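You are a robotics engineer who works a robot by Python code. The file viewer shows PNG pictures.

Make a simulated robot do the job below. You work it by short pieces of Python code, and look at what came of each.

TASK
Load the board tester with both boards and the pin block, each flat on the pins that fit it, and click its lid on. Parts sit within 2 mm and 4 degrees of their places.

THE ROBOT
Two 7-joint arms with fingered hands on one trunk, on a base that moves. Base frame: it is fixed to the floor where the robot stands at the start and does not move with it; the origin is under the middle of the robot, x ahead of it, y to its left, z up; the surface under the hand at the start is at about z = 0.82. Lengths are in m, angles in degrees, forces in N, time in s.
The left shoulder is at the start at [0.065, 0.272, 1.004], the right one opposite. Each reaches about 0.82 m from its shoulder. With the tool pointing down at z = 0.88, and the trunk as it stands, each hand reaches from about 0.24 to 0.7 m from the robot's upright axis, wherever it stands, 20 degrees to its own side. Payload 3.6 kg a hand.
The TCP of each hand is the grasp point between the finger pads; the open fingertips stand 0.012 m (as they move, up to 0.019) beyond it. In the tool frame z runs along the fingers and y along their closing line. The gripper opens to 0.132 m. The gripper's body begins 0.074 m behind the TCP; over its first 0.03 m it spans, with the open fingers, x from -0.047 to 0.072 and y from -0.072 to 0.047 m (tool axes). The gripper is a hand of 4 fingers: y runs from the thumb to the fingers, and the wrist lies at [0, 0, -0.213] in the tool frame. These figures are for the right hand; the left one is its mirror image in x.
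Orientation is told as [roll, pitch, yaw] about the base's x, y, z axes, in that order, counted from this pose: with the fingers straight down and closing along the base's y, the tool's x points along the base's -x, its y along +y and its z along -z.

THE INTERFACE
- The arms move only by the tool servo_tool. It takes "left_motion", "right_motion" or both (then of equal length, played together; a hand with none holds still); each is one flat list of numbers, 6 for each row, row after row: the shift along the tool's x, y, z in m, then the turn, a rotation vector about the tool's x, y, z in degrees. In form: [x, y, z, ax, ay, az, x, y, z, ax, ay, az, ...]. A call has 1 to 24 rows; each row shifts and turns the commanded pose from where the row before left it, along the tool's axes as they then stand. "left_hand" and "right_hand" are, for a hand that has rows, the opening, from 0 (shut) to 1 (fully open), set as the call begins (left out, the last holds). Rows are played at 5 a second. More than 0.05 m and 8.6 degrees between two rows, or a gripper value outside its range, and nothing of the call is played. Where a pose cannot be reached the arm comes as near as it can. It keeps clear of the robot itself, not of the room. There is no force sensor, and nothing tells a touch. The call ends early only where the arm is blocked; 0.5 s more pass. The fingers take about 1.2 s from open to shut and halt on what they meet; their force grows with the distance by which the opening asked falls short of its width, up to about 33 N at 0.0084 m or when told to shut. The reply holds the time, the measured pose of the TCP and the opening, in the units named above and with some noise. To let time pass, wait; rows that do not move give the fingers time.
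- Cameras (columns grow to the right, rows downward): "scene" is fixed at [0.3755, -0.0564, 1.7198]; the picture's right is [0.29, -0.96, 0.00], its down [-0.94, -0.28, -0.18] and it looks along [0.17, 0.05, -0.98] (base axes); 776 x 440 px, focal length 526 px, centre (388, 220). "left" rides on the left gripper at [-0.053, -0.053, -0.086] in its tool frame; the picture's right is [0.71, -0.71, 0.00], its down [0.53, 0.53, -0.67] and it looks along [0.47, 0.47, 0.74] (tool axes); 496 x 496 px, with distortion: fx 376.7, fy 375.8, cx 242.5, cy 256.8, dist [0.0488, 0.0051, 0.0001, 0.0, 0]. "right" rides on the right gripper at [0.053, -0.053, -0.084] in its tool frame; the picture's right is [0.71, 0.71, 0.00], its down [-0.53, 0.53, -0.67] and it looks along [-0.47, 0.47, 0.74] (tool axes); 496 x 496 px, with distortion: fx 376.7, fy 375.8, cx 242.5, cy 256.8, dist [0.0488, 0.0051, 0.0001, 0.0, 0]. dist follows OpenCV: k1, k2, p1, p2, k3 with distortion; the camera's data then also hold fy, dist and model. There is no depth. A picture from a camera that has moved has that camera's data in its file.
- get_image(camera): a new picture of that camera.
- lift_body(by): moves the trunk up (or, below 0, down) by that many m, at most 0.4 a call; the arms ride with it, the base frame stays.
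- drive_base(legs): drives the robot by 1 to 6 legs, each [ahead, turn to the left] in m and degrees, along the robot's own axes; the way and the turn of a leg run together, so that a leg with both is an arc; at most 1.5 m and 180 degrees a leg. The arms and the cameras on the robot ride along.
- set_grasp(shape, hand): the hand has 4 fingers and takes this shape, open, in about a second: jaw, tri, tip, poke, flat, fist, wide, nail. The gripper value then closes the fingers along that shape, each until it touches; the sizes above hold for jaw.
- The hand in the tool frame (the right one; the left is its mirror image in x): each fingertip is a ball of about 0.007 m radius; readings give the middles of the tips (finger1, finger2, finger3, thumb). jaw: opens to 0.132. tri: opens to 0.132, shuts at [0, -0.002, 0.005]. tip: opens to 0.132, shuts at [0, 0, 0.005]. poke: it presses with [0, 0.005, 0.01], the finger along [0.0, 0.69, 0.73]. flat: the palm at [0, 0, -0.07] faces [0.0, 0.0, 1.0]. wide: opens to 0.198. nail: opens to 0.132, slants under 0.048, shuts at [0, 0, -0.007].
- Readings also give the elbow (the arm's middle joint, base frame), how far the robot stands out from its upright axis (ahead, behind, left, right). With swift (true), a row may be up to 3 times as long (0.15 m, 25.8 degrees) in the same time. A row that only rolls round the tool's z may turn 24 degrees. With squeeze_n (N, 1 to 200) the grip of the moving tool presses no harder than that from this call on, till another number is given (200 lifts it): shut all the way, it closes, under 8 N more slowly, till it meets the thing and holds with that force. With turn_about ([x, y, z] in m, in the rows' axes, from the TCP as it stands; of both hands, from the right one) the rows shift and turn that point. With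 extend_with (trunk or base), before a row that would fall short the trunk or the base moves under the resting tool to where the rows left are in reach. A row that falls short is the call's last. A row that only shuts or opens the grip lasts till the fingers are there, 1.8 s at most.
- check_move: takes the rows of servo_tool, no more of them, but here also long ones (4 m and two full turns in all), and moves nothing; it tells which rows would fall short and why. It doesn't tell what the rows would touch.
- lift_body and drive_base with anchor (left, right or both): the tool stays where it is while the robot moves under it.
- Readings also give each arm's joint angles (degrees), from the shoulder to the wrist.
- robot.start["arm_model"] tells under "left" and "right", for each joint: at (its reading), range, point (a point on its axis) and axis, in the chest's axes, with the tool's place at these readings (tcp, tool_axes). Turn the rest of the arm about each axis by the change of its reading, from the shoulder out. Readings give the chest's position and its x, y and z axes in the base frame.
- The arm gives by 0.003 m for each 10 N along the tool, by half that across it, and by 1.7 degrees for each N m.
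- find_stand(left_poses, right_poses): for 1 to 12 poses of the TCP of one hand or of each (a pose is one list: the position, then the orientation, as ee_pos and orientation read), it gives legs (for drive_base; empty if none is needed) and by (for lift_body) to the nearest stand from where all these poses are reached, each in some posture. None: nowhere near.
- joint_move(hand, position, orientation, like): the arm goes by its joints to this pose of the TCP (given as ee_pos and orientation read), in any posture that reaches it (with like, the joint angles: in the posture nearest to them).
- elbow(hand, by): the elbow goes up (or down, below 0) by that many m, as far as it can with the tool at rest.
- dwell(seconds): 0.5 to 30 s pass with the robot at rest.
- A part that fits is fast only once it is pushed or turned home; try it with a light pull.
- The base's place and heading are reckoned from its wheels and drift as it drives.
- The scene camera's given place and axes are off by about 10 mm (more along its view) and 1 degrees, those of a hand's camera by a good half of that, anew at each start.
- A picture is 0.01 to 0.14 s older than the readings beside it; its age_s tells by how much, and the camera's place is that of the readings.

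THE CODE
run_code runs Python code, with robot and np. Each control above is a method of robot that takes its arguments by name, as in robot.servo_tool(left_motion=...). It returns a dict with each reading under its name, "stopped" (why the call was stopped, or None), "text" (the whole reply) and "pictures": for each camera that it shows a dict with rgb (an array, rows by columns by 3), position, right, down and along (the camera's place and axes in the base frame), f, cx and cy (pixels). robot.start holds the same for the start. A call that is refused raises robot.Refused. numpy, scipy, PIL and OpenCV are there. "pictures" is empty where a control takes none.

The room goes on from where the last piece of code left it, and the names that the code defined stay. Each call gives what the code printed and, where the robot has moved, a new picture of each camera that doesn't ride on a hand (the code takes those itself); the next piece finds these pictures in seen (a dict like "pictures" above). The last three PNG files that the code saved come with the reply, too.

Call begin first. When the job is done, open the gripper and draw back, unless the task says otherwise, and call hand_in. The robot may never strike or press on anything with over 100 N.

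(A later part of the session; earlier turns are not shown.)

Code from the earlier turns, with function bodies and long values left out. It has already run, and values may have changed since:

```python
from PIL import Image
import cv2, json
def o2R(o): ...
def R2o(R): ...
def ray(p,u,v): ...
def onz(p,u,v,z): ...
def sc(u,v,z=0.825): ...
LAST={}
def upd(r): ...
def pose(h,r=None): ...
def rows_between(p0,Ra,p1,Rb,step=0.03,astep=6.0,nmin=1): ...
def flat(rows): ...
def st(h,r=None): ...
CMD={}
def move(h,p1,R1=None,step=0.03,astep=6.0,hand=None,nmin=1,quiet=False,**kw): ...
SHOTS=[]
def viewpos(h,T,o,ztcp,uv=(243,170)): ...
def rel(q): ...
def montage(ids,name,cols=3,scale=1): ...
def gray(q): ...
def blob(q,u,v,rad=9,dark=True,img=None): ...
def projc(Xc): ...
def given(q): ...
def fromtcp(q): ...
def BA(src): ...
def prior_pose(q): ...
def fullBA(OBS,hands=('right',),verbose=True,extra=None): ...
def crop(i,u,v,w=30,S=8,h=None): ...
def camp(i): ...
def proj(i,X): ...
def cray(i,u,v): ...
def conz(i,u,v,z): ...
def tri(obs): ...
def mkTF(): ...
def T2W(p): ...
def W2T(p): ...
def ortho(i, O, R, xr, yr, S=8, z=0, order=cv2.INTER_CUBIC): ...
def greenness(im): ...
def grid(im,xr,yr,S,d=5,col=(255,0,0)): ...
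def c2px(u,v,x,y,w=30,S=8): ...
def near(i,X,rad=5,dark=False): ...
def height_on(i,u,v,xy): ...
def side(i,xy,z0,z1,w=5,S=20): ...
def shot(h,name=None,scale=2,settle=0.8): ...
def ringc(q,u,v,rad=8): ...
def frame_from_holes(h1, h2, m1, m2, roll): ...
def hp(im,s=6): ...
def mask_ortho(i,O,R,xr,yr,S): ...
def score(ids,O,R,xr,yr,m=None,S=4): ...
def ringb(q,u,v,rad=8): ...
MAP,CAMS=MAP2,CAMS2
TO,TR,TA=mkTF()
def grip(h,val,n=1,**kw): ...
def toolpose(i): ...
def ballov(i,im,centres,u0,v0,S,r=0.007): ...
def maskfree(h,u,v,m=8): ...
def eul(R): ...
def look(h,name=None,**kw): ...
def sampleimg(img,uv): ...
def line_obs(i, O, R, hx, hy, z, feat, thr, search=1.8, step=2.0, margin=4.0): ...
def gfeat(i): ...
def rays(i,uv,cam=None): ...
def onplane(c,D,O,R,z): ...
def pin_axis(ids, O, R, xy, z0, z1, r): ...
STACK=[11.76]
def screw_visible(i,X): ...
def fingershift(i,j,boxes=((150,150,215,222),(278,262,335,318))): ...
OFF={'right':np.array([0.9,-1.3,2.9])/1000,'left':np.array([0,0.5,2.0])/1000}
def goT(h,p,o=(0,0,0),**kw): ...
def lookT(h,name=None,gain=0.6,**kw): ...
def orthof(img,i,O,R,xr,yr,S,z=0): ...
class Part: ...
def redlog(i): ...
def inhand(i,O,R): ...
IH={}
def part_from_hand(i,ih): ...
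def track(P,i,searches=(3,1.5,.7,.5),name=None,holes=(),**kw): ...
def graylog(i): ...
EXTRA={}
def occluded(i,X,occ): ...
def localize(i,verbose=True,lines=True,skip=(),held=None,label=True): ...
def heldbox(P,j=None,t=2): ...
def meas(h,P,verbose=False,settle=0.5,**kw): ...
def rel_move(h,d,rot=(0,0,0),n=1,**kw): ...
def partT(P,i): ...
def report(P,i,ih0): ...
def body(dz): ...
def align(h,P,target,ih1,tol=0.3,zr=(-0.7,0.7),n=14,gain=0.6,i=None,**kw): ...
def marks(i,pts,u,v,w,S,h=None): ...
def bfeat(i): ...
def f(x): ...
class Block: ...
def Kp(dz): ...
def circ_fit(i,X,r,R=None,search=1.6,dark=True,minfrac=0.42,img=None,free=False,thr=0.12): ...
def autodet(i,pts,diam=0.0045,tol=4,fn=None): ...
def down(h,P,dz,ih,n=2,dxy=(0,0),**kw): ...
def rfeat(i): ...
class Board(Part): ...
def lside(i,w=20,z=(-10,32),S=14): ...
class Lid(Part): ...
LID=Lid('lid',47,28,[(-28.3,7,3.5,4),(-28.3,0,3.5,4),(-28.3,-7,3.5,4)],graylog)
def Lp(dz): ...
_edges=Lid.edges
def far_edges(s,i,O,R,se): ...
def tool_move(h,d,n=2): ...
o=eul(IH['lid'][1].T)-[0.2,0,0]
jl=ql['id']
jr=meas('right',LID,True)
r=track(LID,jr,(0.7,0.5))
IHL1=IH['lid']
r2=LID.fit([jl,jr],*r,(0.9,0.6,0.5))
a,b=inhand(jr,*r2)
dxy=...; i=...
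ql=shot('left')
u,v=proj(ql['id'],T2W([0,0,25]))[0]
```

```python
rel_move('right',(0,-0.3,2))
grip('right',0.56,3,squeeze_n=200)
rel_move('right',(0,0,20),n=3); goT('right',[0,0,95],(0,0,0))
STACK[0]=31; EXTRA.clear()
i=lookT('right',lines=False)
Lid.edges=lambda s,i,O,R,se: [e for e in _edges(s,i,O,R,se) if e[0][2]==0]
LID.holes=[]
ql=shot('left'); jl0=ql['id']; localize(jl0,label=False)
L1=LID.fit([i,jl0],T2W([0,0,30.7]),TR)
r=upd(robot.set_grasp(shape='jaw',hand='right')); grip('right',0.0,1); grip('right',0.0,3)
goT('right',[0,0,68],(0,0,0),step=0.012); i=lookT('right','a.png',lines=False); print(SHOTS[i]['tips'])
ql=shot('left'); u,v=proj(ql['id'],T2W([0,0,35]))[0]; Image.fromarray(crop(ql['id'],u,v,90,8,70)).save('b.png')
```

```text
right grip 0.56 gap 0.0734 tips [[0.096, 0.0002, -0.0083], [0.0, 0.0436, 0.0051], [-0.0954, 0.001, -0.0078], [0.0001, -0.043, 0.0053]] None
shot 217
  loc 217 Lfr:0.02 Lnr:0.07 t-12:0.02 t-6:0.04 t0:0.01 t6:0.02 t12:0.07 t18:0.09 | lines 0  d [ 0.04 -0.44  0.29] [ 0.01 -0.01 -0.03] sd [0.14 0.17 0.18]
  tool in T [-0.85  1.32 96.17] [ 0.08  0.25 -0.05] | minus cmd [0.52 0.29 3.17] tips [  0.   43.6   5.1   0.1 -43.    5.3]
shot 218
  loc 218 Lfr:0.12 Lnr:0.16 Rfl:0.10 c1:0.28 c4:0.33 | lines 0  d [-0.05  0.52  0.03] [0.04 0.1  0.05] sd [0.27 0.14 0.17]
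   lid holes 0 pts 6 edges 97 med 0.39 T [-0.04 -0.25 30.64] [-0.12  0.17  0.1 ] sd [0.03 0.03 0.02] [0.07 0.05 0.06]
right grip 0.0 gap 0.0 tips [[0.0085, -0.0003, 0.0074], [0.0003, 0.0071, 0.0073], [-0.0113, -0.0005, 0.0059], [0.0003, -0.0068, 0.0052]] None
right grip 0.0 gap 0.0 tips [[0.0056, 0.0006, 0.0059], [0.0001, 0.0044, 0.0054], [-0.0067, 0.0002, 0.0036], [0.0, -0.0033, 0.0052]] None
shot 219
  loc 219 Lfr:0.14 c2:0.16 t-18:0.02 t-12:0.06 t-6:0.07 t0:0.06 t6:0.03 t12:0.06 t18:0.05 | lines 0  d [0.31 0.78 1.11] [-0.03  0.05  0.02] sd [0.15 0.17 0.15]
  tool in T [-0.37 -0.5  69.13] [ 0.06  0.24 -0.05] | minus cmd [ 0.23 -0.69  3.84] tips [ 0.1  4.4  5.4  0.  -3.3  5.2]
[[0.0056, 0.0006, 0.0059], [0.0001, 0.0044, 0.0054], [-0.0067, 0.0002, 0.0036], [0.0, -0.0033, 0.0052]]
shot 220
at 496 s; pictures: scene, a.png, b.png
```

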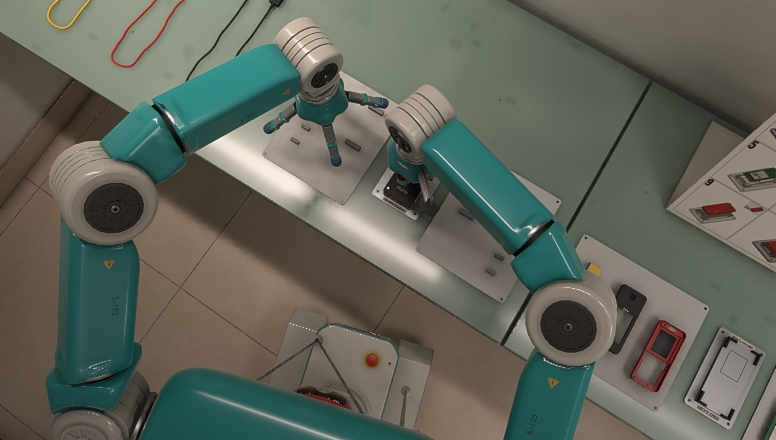

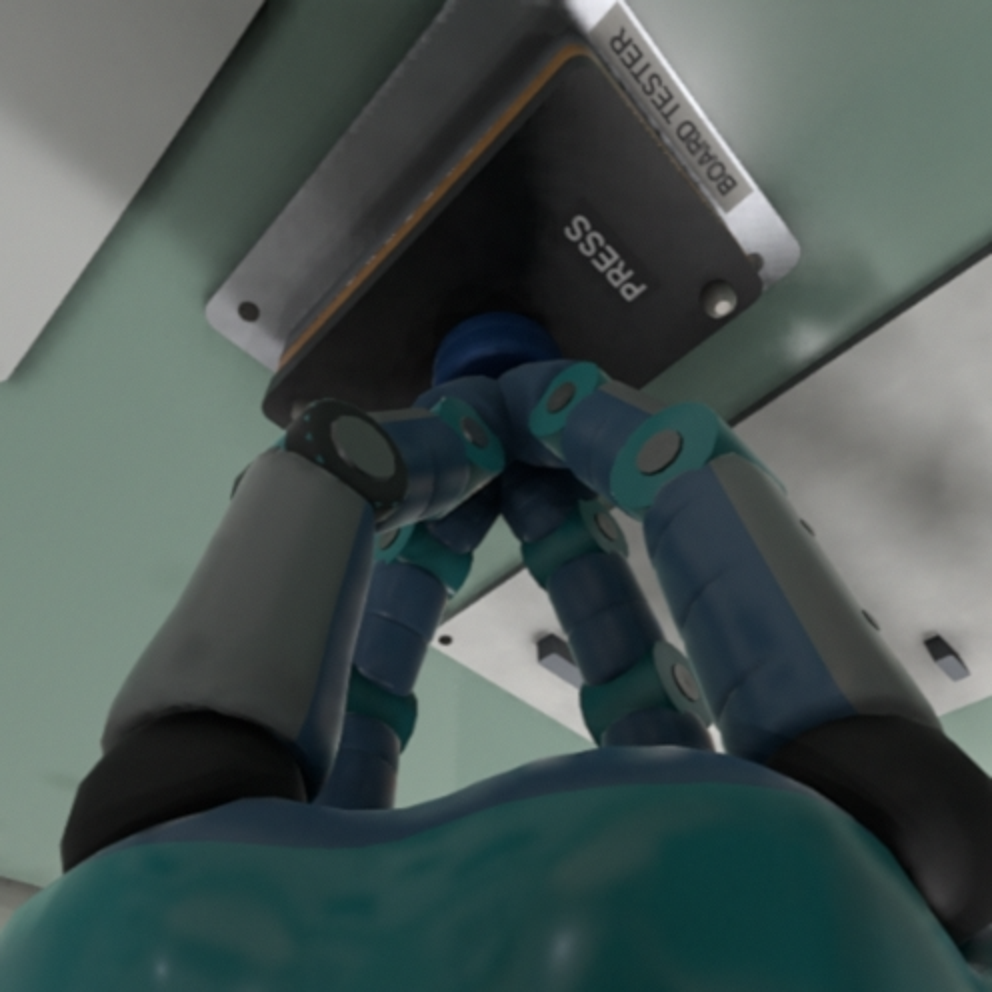

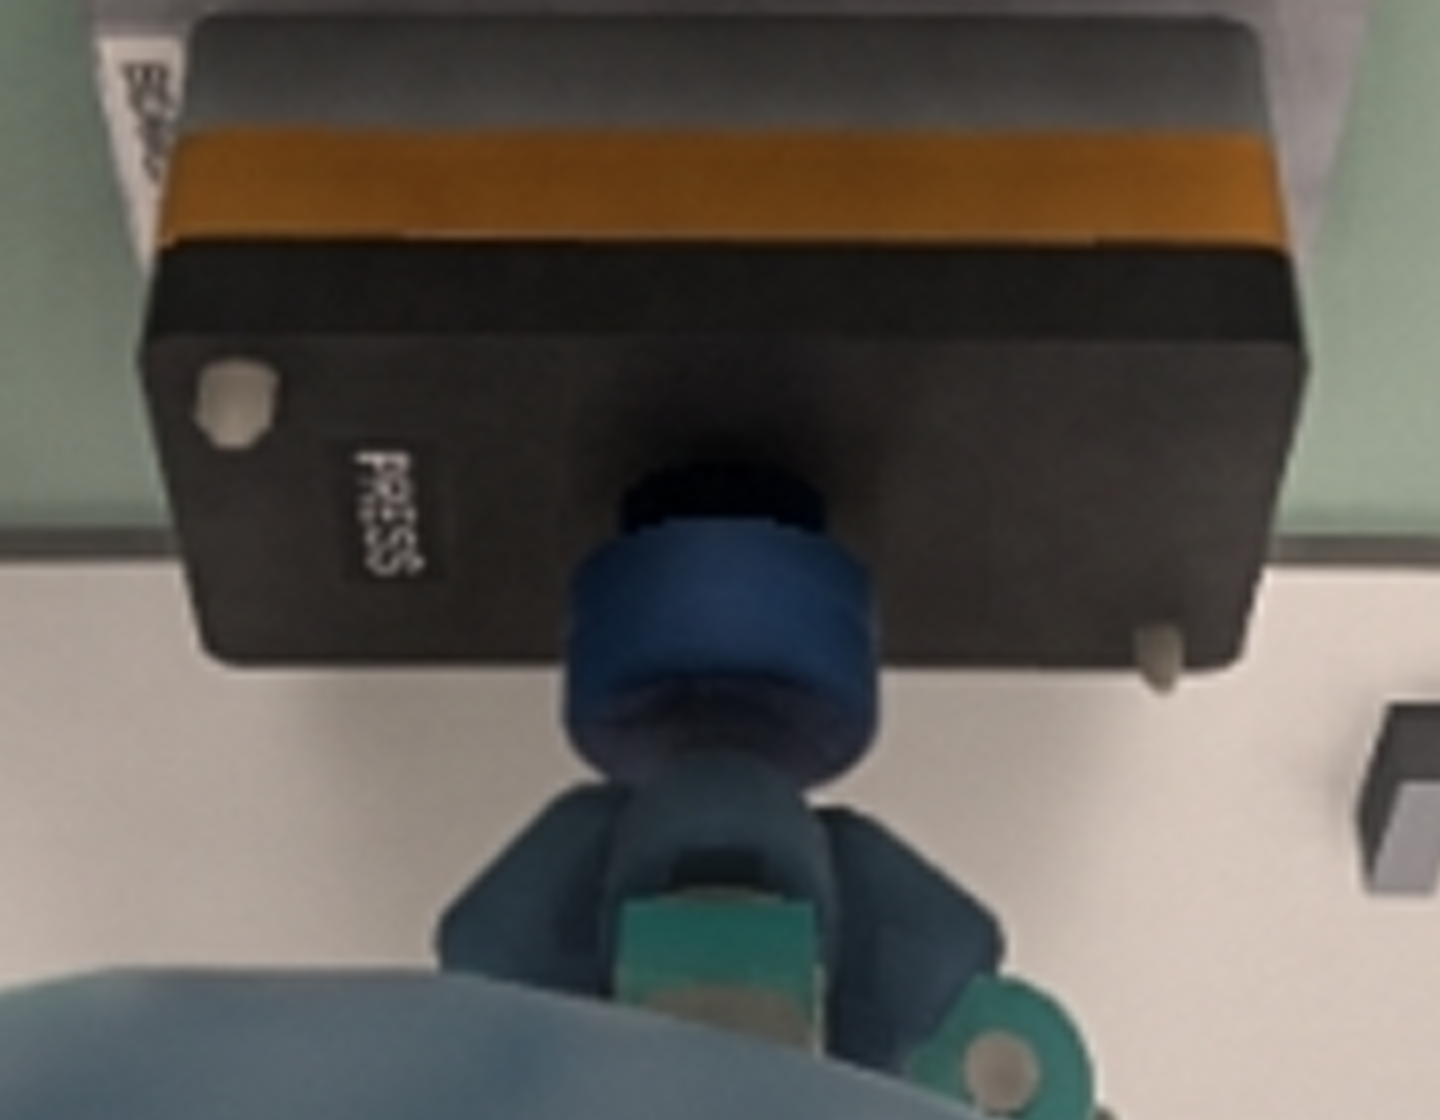

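```python
jl0=ql['id']
def shiftbox(i,j,X,w,h):
    u,v=np.round(proj(i,X)[0]).astype(int)
    a=graylog(i)[v-h:v+h,u-w:u+w].astype(np.float32); b=graylog(j)[v-h:v+h,u-w:u+w].astype(np.float32); W=np.eye(2,3,dtype=np.float32)
    try: return cv2.findTransformECC(a,b,W,cv2.MOTION_TRANSLATION)[1][:,2].round(2)
    except Exception: return None
def lidshift(j): return dict(text=shiftbox(jl0,j,T2W([-28.3,0,30.7]),6,10),knob=shiftbox(jl0,j,T2W([0,13,38]),13,6),base=shiftbox(jl0,j,MAP['c1'],7,6))
off0=2.8
zc=68
for z in (62,59,56,53,50.5,48):
    p,R=CMD['right']; rel_move('right',(0,0,z-zc),n=3); zc=z
    if LAST['stopped']: break
    i=meas('right',None,lines=False); t=W2T(toolpose(i)[0]); F=((t-W2T(CMD['right'][0]))[2]-off0)/0.3
    ql=shot('left',settle=0); print(z,'tool',t.round(1),'F~',round(F),'tips z',np.array(SHOTS[i]['tips'])[:,2]*1000,lidshift(ql['id']))
    if F>28: break
u,v=proj(ql['id'],T2W([0,0,35]))[0]; Image.fromarray(crop(ql['id'],u,v,90,8,70)).save('b.png')
```

```text
shot 221
shot 222
62 tool [-0.4 -0.6 64.1] F~ 7 tips z [5.9 5.4 3.6 5.2] {'text': array([11.38, -2.57], dtype=float32), 'knob': array([ 0.82, -0.43], dtype=float32), 'base': None}
shot 223
shot 224
59 tool [-0.8 -0.5 63.9] F~ 16 tips z [6.  5.4 3.6 5.2] {'text': None, 'knob': array([ 1.36, -0.89], dtype=float32), 'base': array([ 0.75, -0.67], dtype=float32)}
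shot 225
shot 226
56 tool [-1.3 -0.6 63.6] F~ 25 tips z [6.  5.4 3.6 5.2] {'text': None, 'knob': array([ 1.57, -0.15], dtype=float32), 'base': None}
shot 227
shot 228
53 tool [-1.3 -0.6 63.5] F~ 35 tips z [6.  5.4 3.6 5.2] {'text': None, 'knob': array([ 2.49, -0.79], dtype=float32), 'base': None}
at 501 s; pictures: scene, b.png
```

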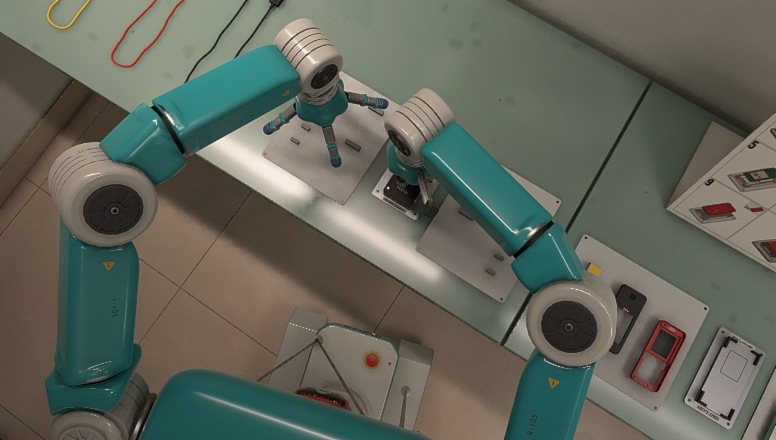

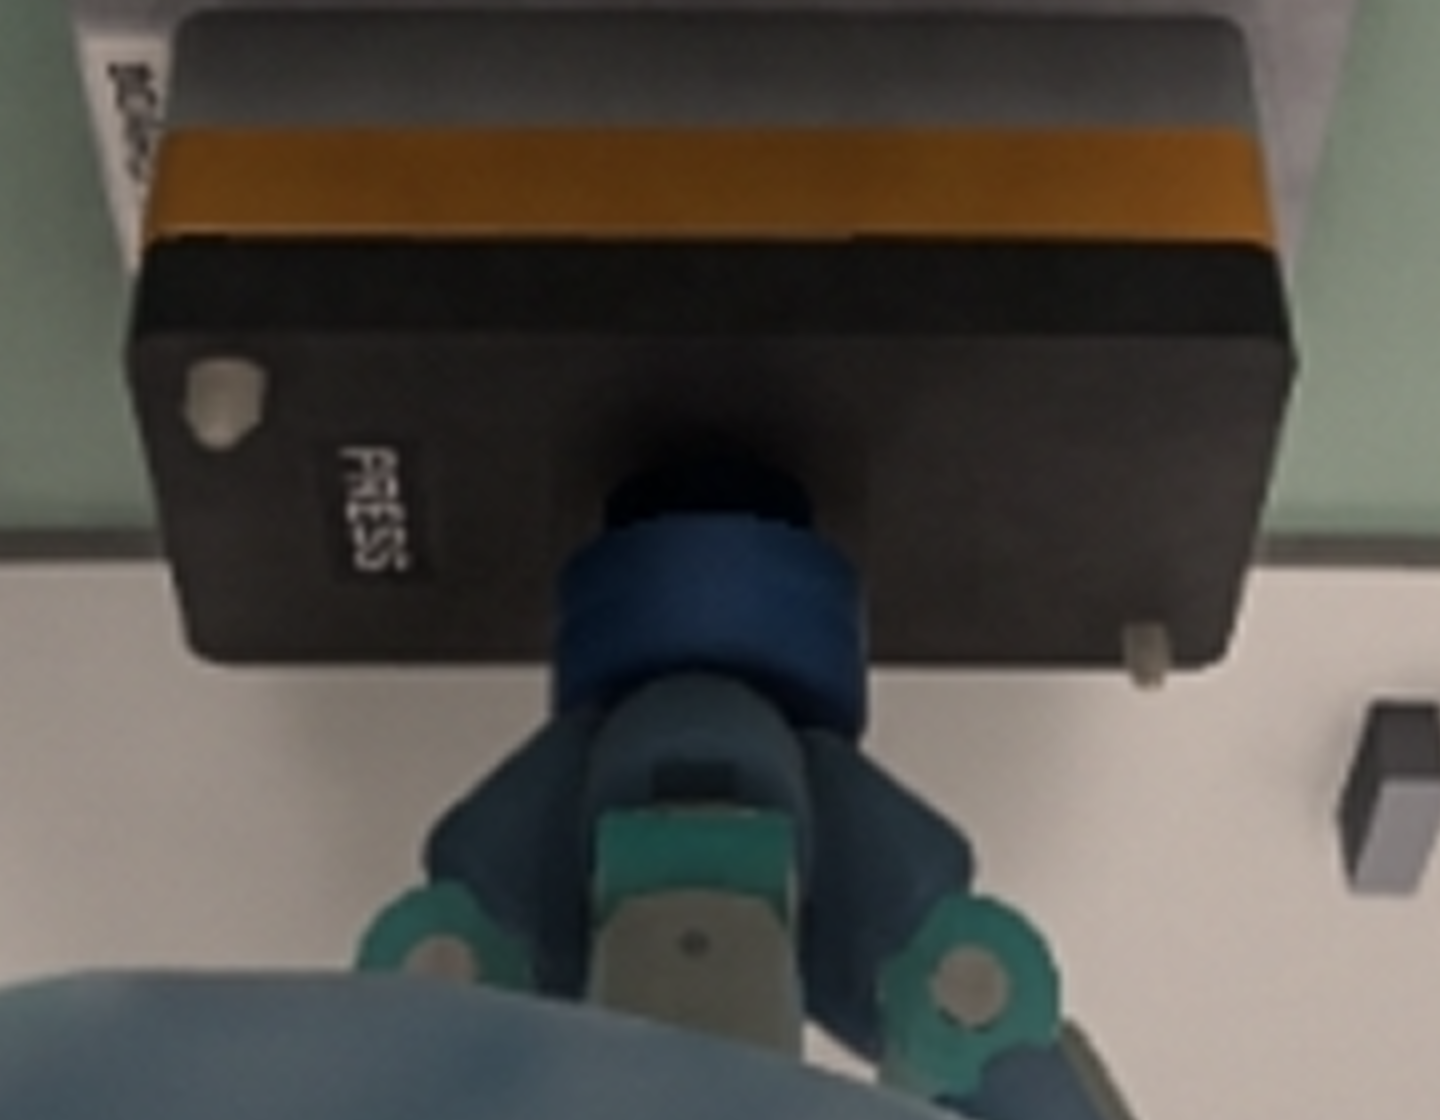

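```python
upd(robot.dwell(seconds=0.5))
rel_move('right',(0,0,14),n=4); goT('right',[0,0,85],(0,0,0))
r=upd(robot.set_grasp(shape='tip',hand='right')); grip('right',0.28,4)
goT('right',[0,0,62],(0,0,0),step=0.01); i=lookT('right',lines=False)
goT('right',[0,0,48],(0,0,0),step=0.005); i=lookT('right',lines=False)
grip('right',0.0,1,squeeze_n=5); upd(robot.dwell(seconds=1.0))
def lidz():
    i=meas('right',None,lines=False); ql=shot('left',settle=0); localize(ql['id'],label=False,verbose=False)
    L=LID.fit([i,ql['id']],T2W([0,0,30.7]),TR,(2.5,1.5,0.7,0.5)); t=W2T(toolpose(i)[0]); print('tool',t.round(2),'off',(t-W2T(CMD['right'][0])).round(2),'gap',LAST['right_finger_gap'])
    u,v=proj(ql['id'],T2W([0,0,25]))[0]; return crop(ql['id'],u,v,90,7,45)
A=lidz(); rel_move('right',(0,0,2.5),n=3); B=lidz()
Image.fromarray(np.vstack([A,B])).save('b.png')
```

```text
right grip 0.28 gap 0.037 tips [[0.0938, 0.0004, -0.0069], [-0.0001, 0.0251, 0.0048], [-0.0961, -0.0003, -0.0087], [0.0007, -0.0247, 0.0044]] None
shot 229
  loc 229 Lfr:0.03 t-18:0.01 t-12:0.02 t-6:0.03 t0:0.04 t6:0.02 t12:0.00 t18:0.09 | lines 0  d [-0.73  0.32  0.11] [ 0.01 -0.   -0.01] sd [0.13 0.16 0.2 ]
  tool in T [ 0.44 -2.32 61.54] [-0.18  0.05 -0.02] | minus cmd [ 0.24 -2.89  2.92] tips [ -0.1  25.1   4.8   0.7 -24.7   4.4]
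shot 230
  loc 230 Lfr:0.01 t-18:0.05 t-12:0.02 t-6:0.03 t0:0.04 t6:0.03 t12:0.04 t18:0.04 | lines 0  d [-0.24  0.02 -0.55] [-0.01 -0.   -0.03] sd [0.12 0.15 0.19]
  tool in T [ 0.22 -0.23 47.23] [-0.12  0.04 -0.01] | minus cmd [ 0.47 -2.24  2.33] tips [ -0.1  25.1   4.8   0.7 -24.7   4.4]
right grip 0.0 gap 0.0212 tips [[0.0867, -0.0004, -0.0012], [-0.0002, 0.0179, 0.0041], [-0.0888, -0.0001, -0.0034], [0.0003, -0.0168, 0.005]] None
shot 231
shot 232
   lid holes 0 pts 6 edges 84 med 0.32 T [-2.000e-02 -2.400e-01  3.074e+01] [-0.15  0.15  0.09] sd [0.03 0.04 0.02] [0.07 0.05 0.06]
tool [ 0.36 -0.48 47.02] off [ 1.17 -2.28  2.12] gap 0.0212
shot 233
shot 234
   lid holes 0 pts 6 edges 85 med 0.41 T [-0.05 -0.21 30.7 ] [-0.26  0.12  0.13] sd [0.03 0.04 0.02] [0.07 0.05 0.07]
tool [ 0.68  0.49 47.74] off [ 1.49 -1.32  0.34] gap 0.021
at 515 s; pictures: scene, b.png
```

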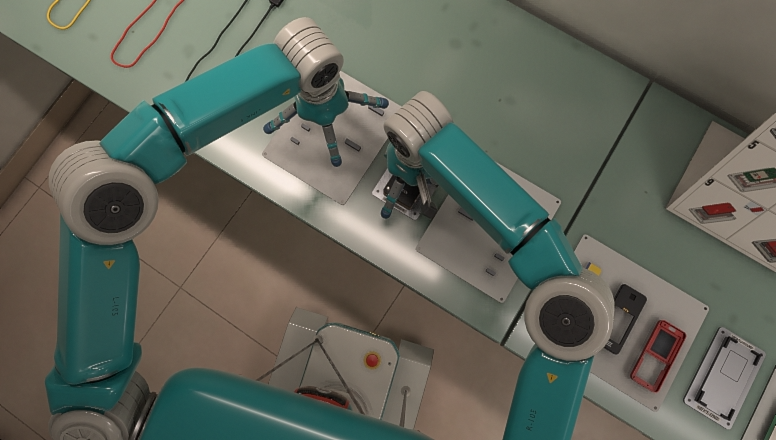

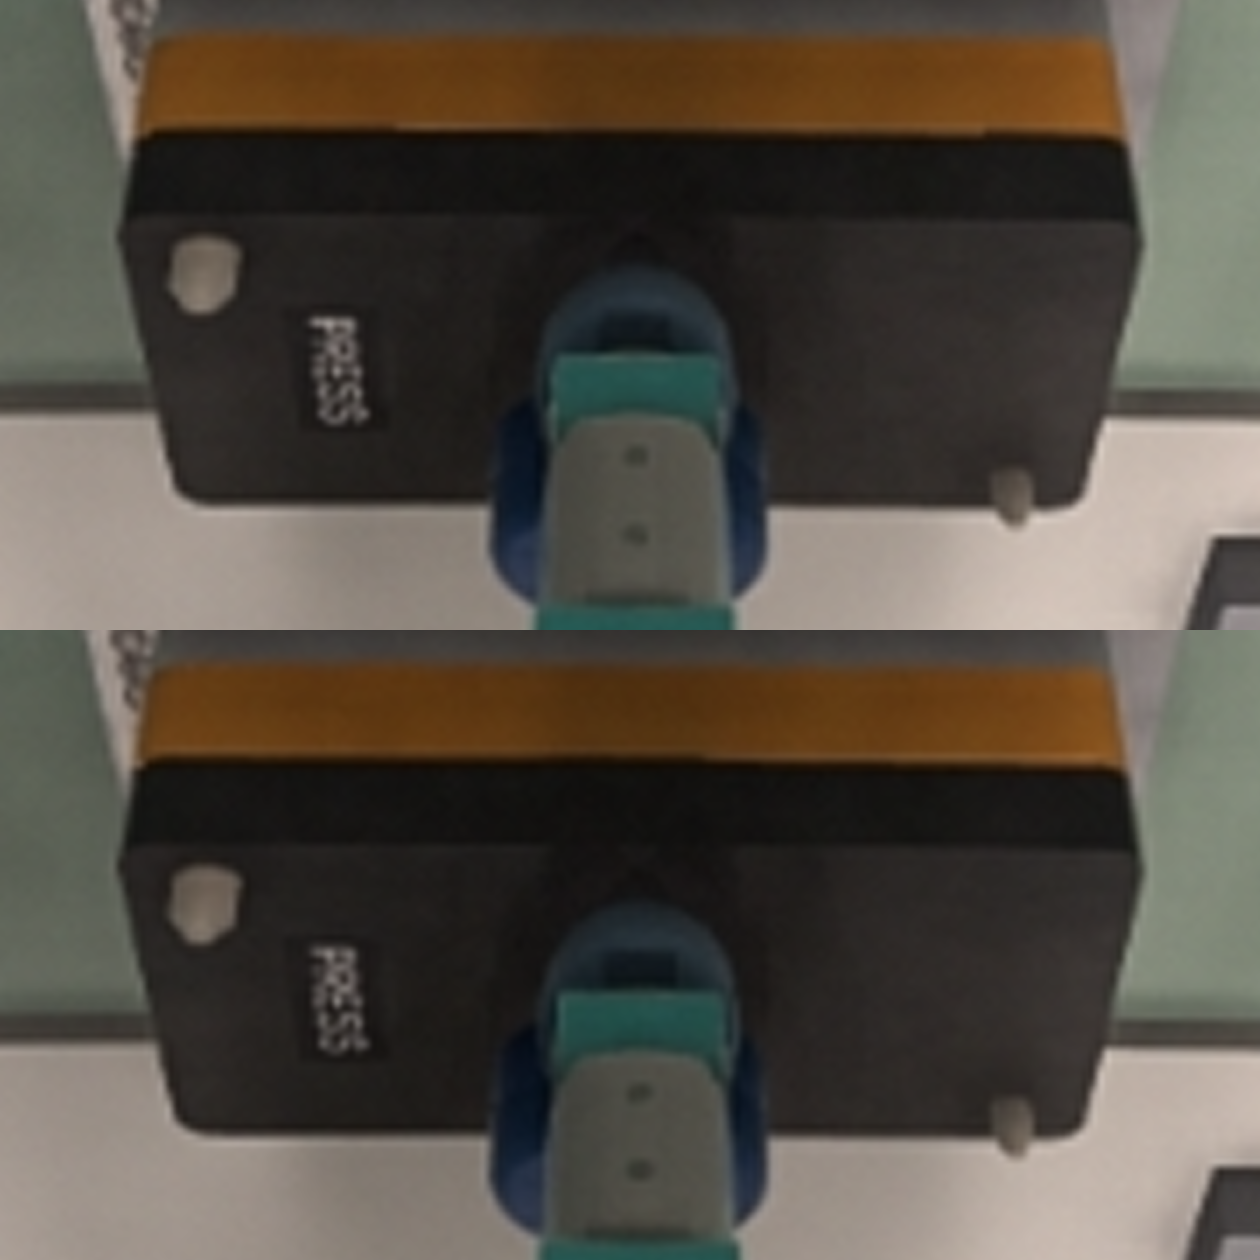

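```python
rel_move('right',(0,0,-2.2),n=2); grip('right',0.45,3,squeeze_n=200)
rel_move('right',(0,0,25),n=3); rel_move('right',(0,0,30)); grip('right',1.0,4)
goT('left',[0,215,130],(0,0,135))
vs=[]
for o in ([0,0,-60],[0,0,30]):
    move('right',viewpos('right',T2W([0,0,25]),o,0.925,(243,190)),o,quiet=True); vs.append(meas('right',None,True,lines=False))
move('right',[0.55,-0.22,1.0],[0,0,0],quiet=True); move('right',[0.50,-0.28,1.04],[0,0,0],quiet=True)
goT('left',[0,120,80],(0,0,135)); vs.append(meas('left',None,True,lines=False,label=False))
L2=LID.fit(vs,T2W([0,0,30.7]),TR)
montage(vs,'a.png',3,1.2)
goT('left',[-20,200,170],(0,0,135)); move('left',[0.52,0.29,1.05],[0,0,20],astep=8,quiet=True); st('left'); st('right')
```

```text
right grip 0.45 gap 0.058 tips [[0.0938, -0.0004, -0.0089], [-0.0001, 0.0364, 0.0048], [-0.0962, 0.0003, -0.0086], [-0.0001, -0.0371, 0.0059]] None
right grip 1.0 gap 0.1316 tips [[0.0952, -0.0005, -0.008], [-0.0002, 0.0716, 0.0054], [-0.0962, 0.0003, -0.0086], [-0.0004, -0.0724, 0.0044]] None
shot 235
  loc 235 Lfr:0.08 Rfl:0.07 c1:0.09 c2:0.07 c3:0.04 c4:0.10 t-18:0.02 t-12:0.09 t-6:0.07 t0:0.01 t6:0.04 t12:0.04 t18:0.09 | lines 0  d [ 0.54  0.31 -0.29] [-0.    0.01 -0.03] sd [0.13 0.15 0.17]
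shot 236
  loc 236 Lnr:0.15 Rfl:0.15 Rnl:0.04 c2:0.09 c3:0.09 | lines 0  d [-0.28  0.09  0.04] [ 0.01  0.02 -0.09] sd [0.21 0.14 0.08]
shot 237
  loc 237 Lnr:0.10 Rfl:0.13 c1:0.05 c4:0.34 | lines 0  d [-0.19 -0.05 -0.13] [0.15 0.08 0.04] sd [0.28 0.19 0.25]
   lid holes 0 pts 9 edges 187 med 0.31 T [-0.06 -0.32 30.7 ] [ 0.17 -0.03 -0.05] sd [0.02 0.02 0.02] [0.09 0.06 0.04]
left t 537.6 pos [0.5189, 0.293, 1.0516] ori [0.2, 0.1, 19.9] gap 0.1312 J [147.1, 73.8, -110.1, 90.9, -49.5, 100.4, -29.3] stopped None
right t 537.6 pos [0.5019, -0.2798, 1.0399] ori [0.0, 0.0, 0.1] gap 0.1316 J [131.7, 76.6, -86.7, 97.5, 125.2, -105.8, -38.5] stopped None
at 538 s; pictures: scene, a.png
```

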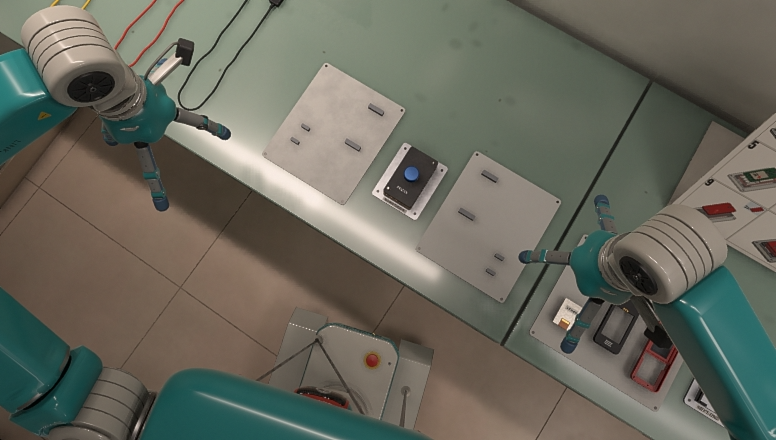

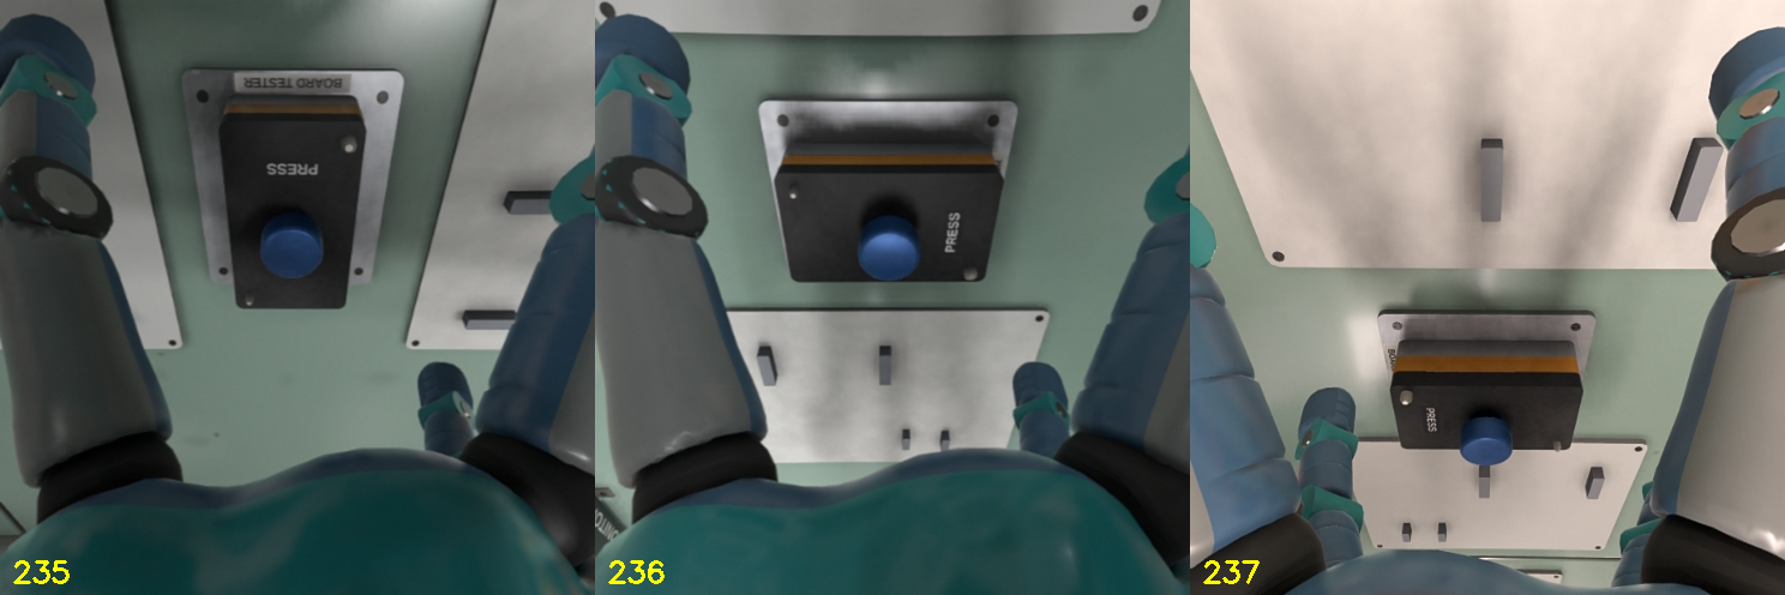

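Request:
hand_in()

```text
Handed in.
```

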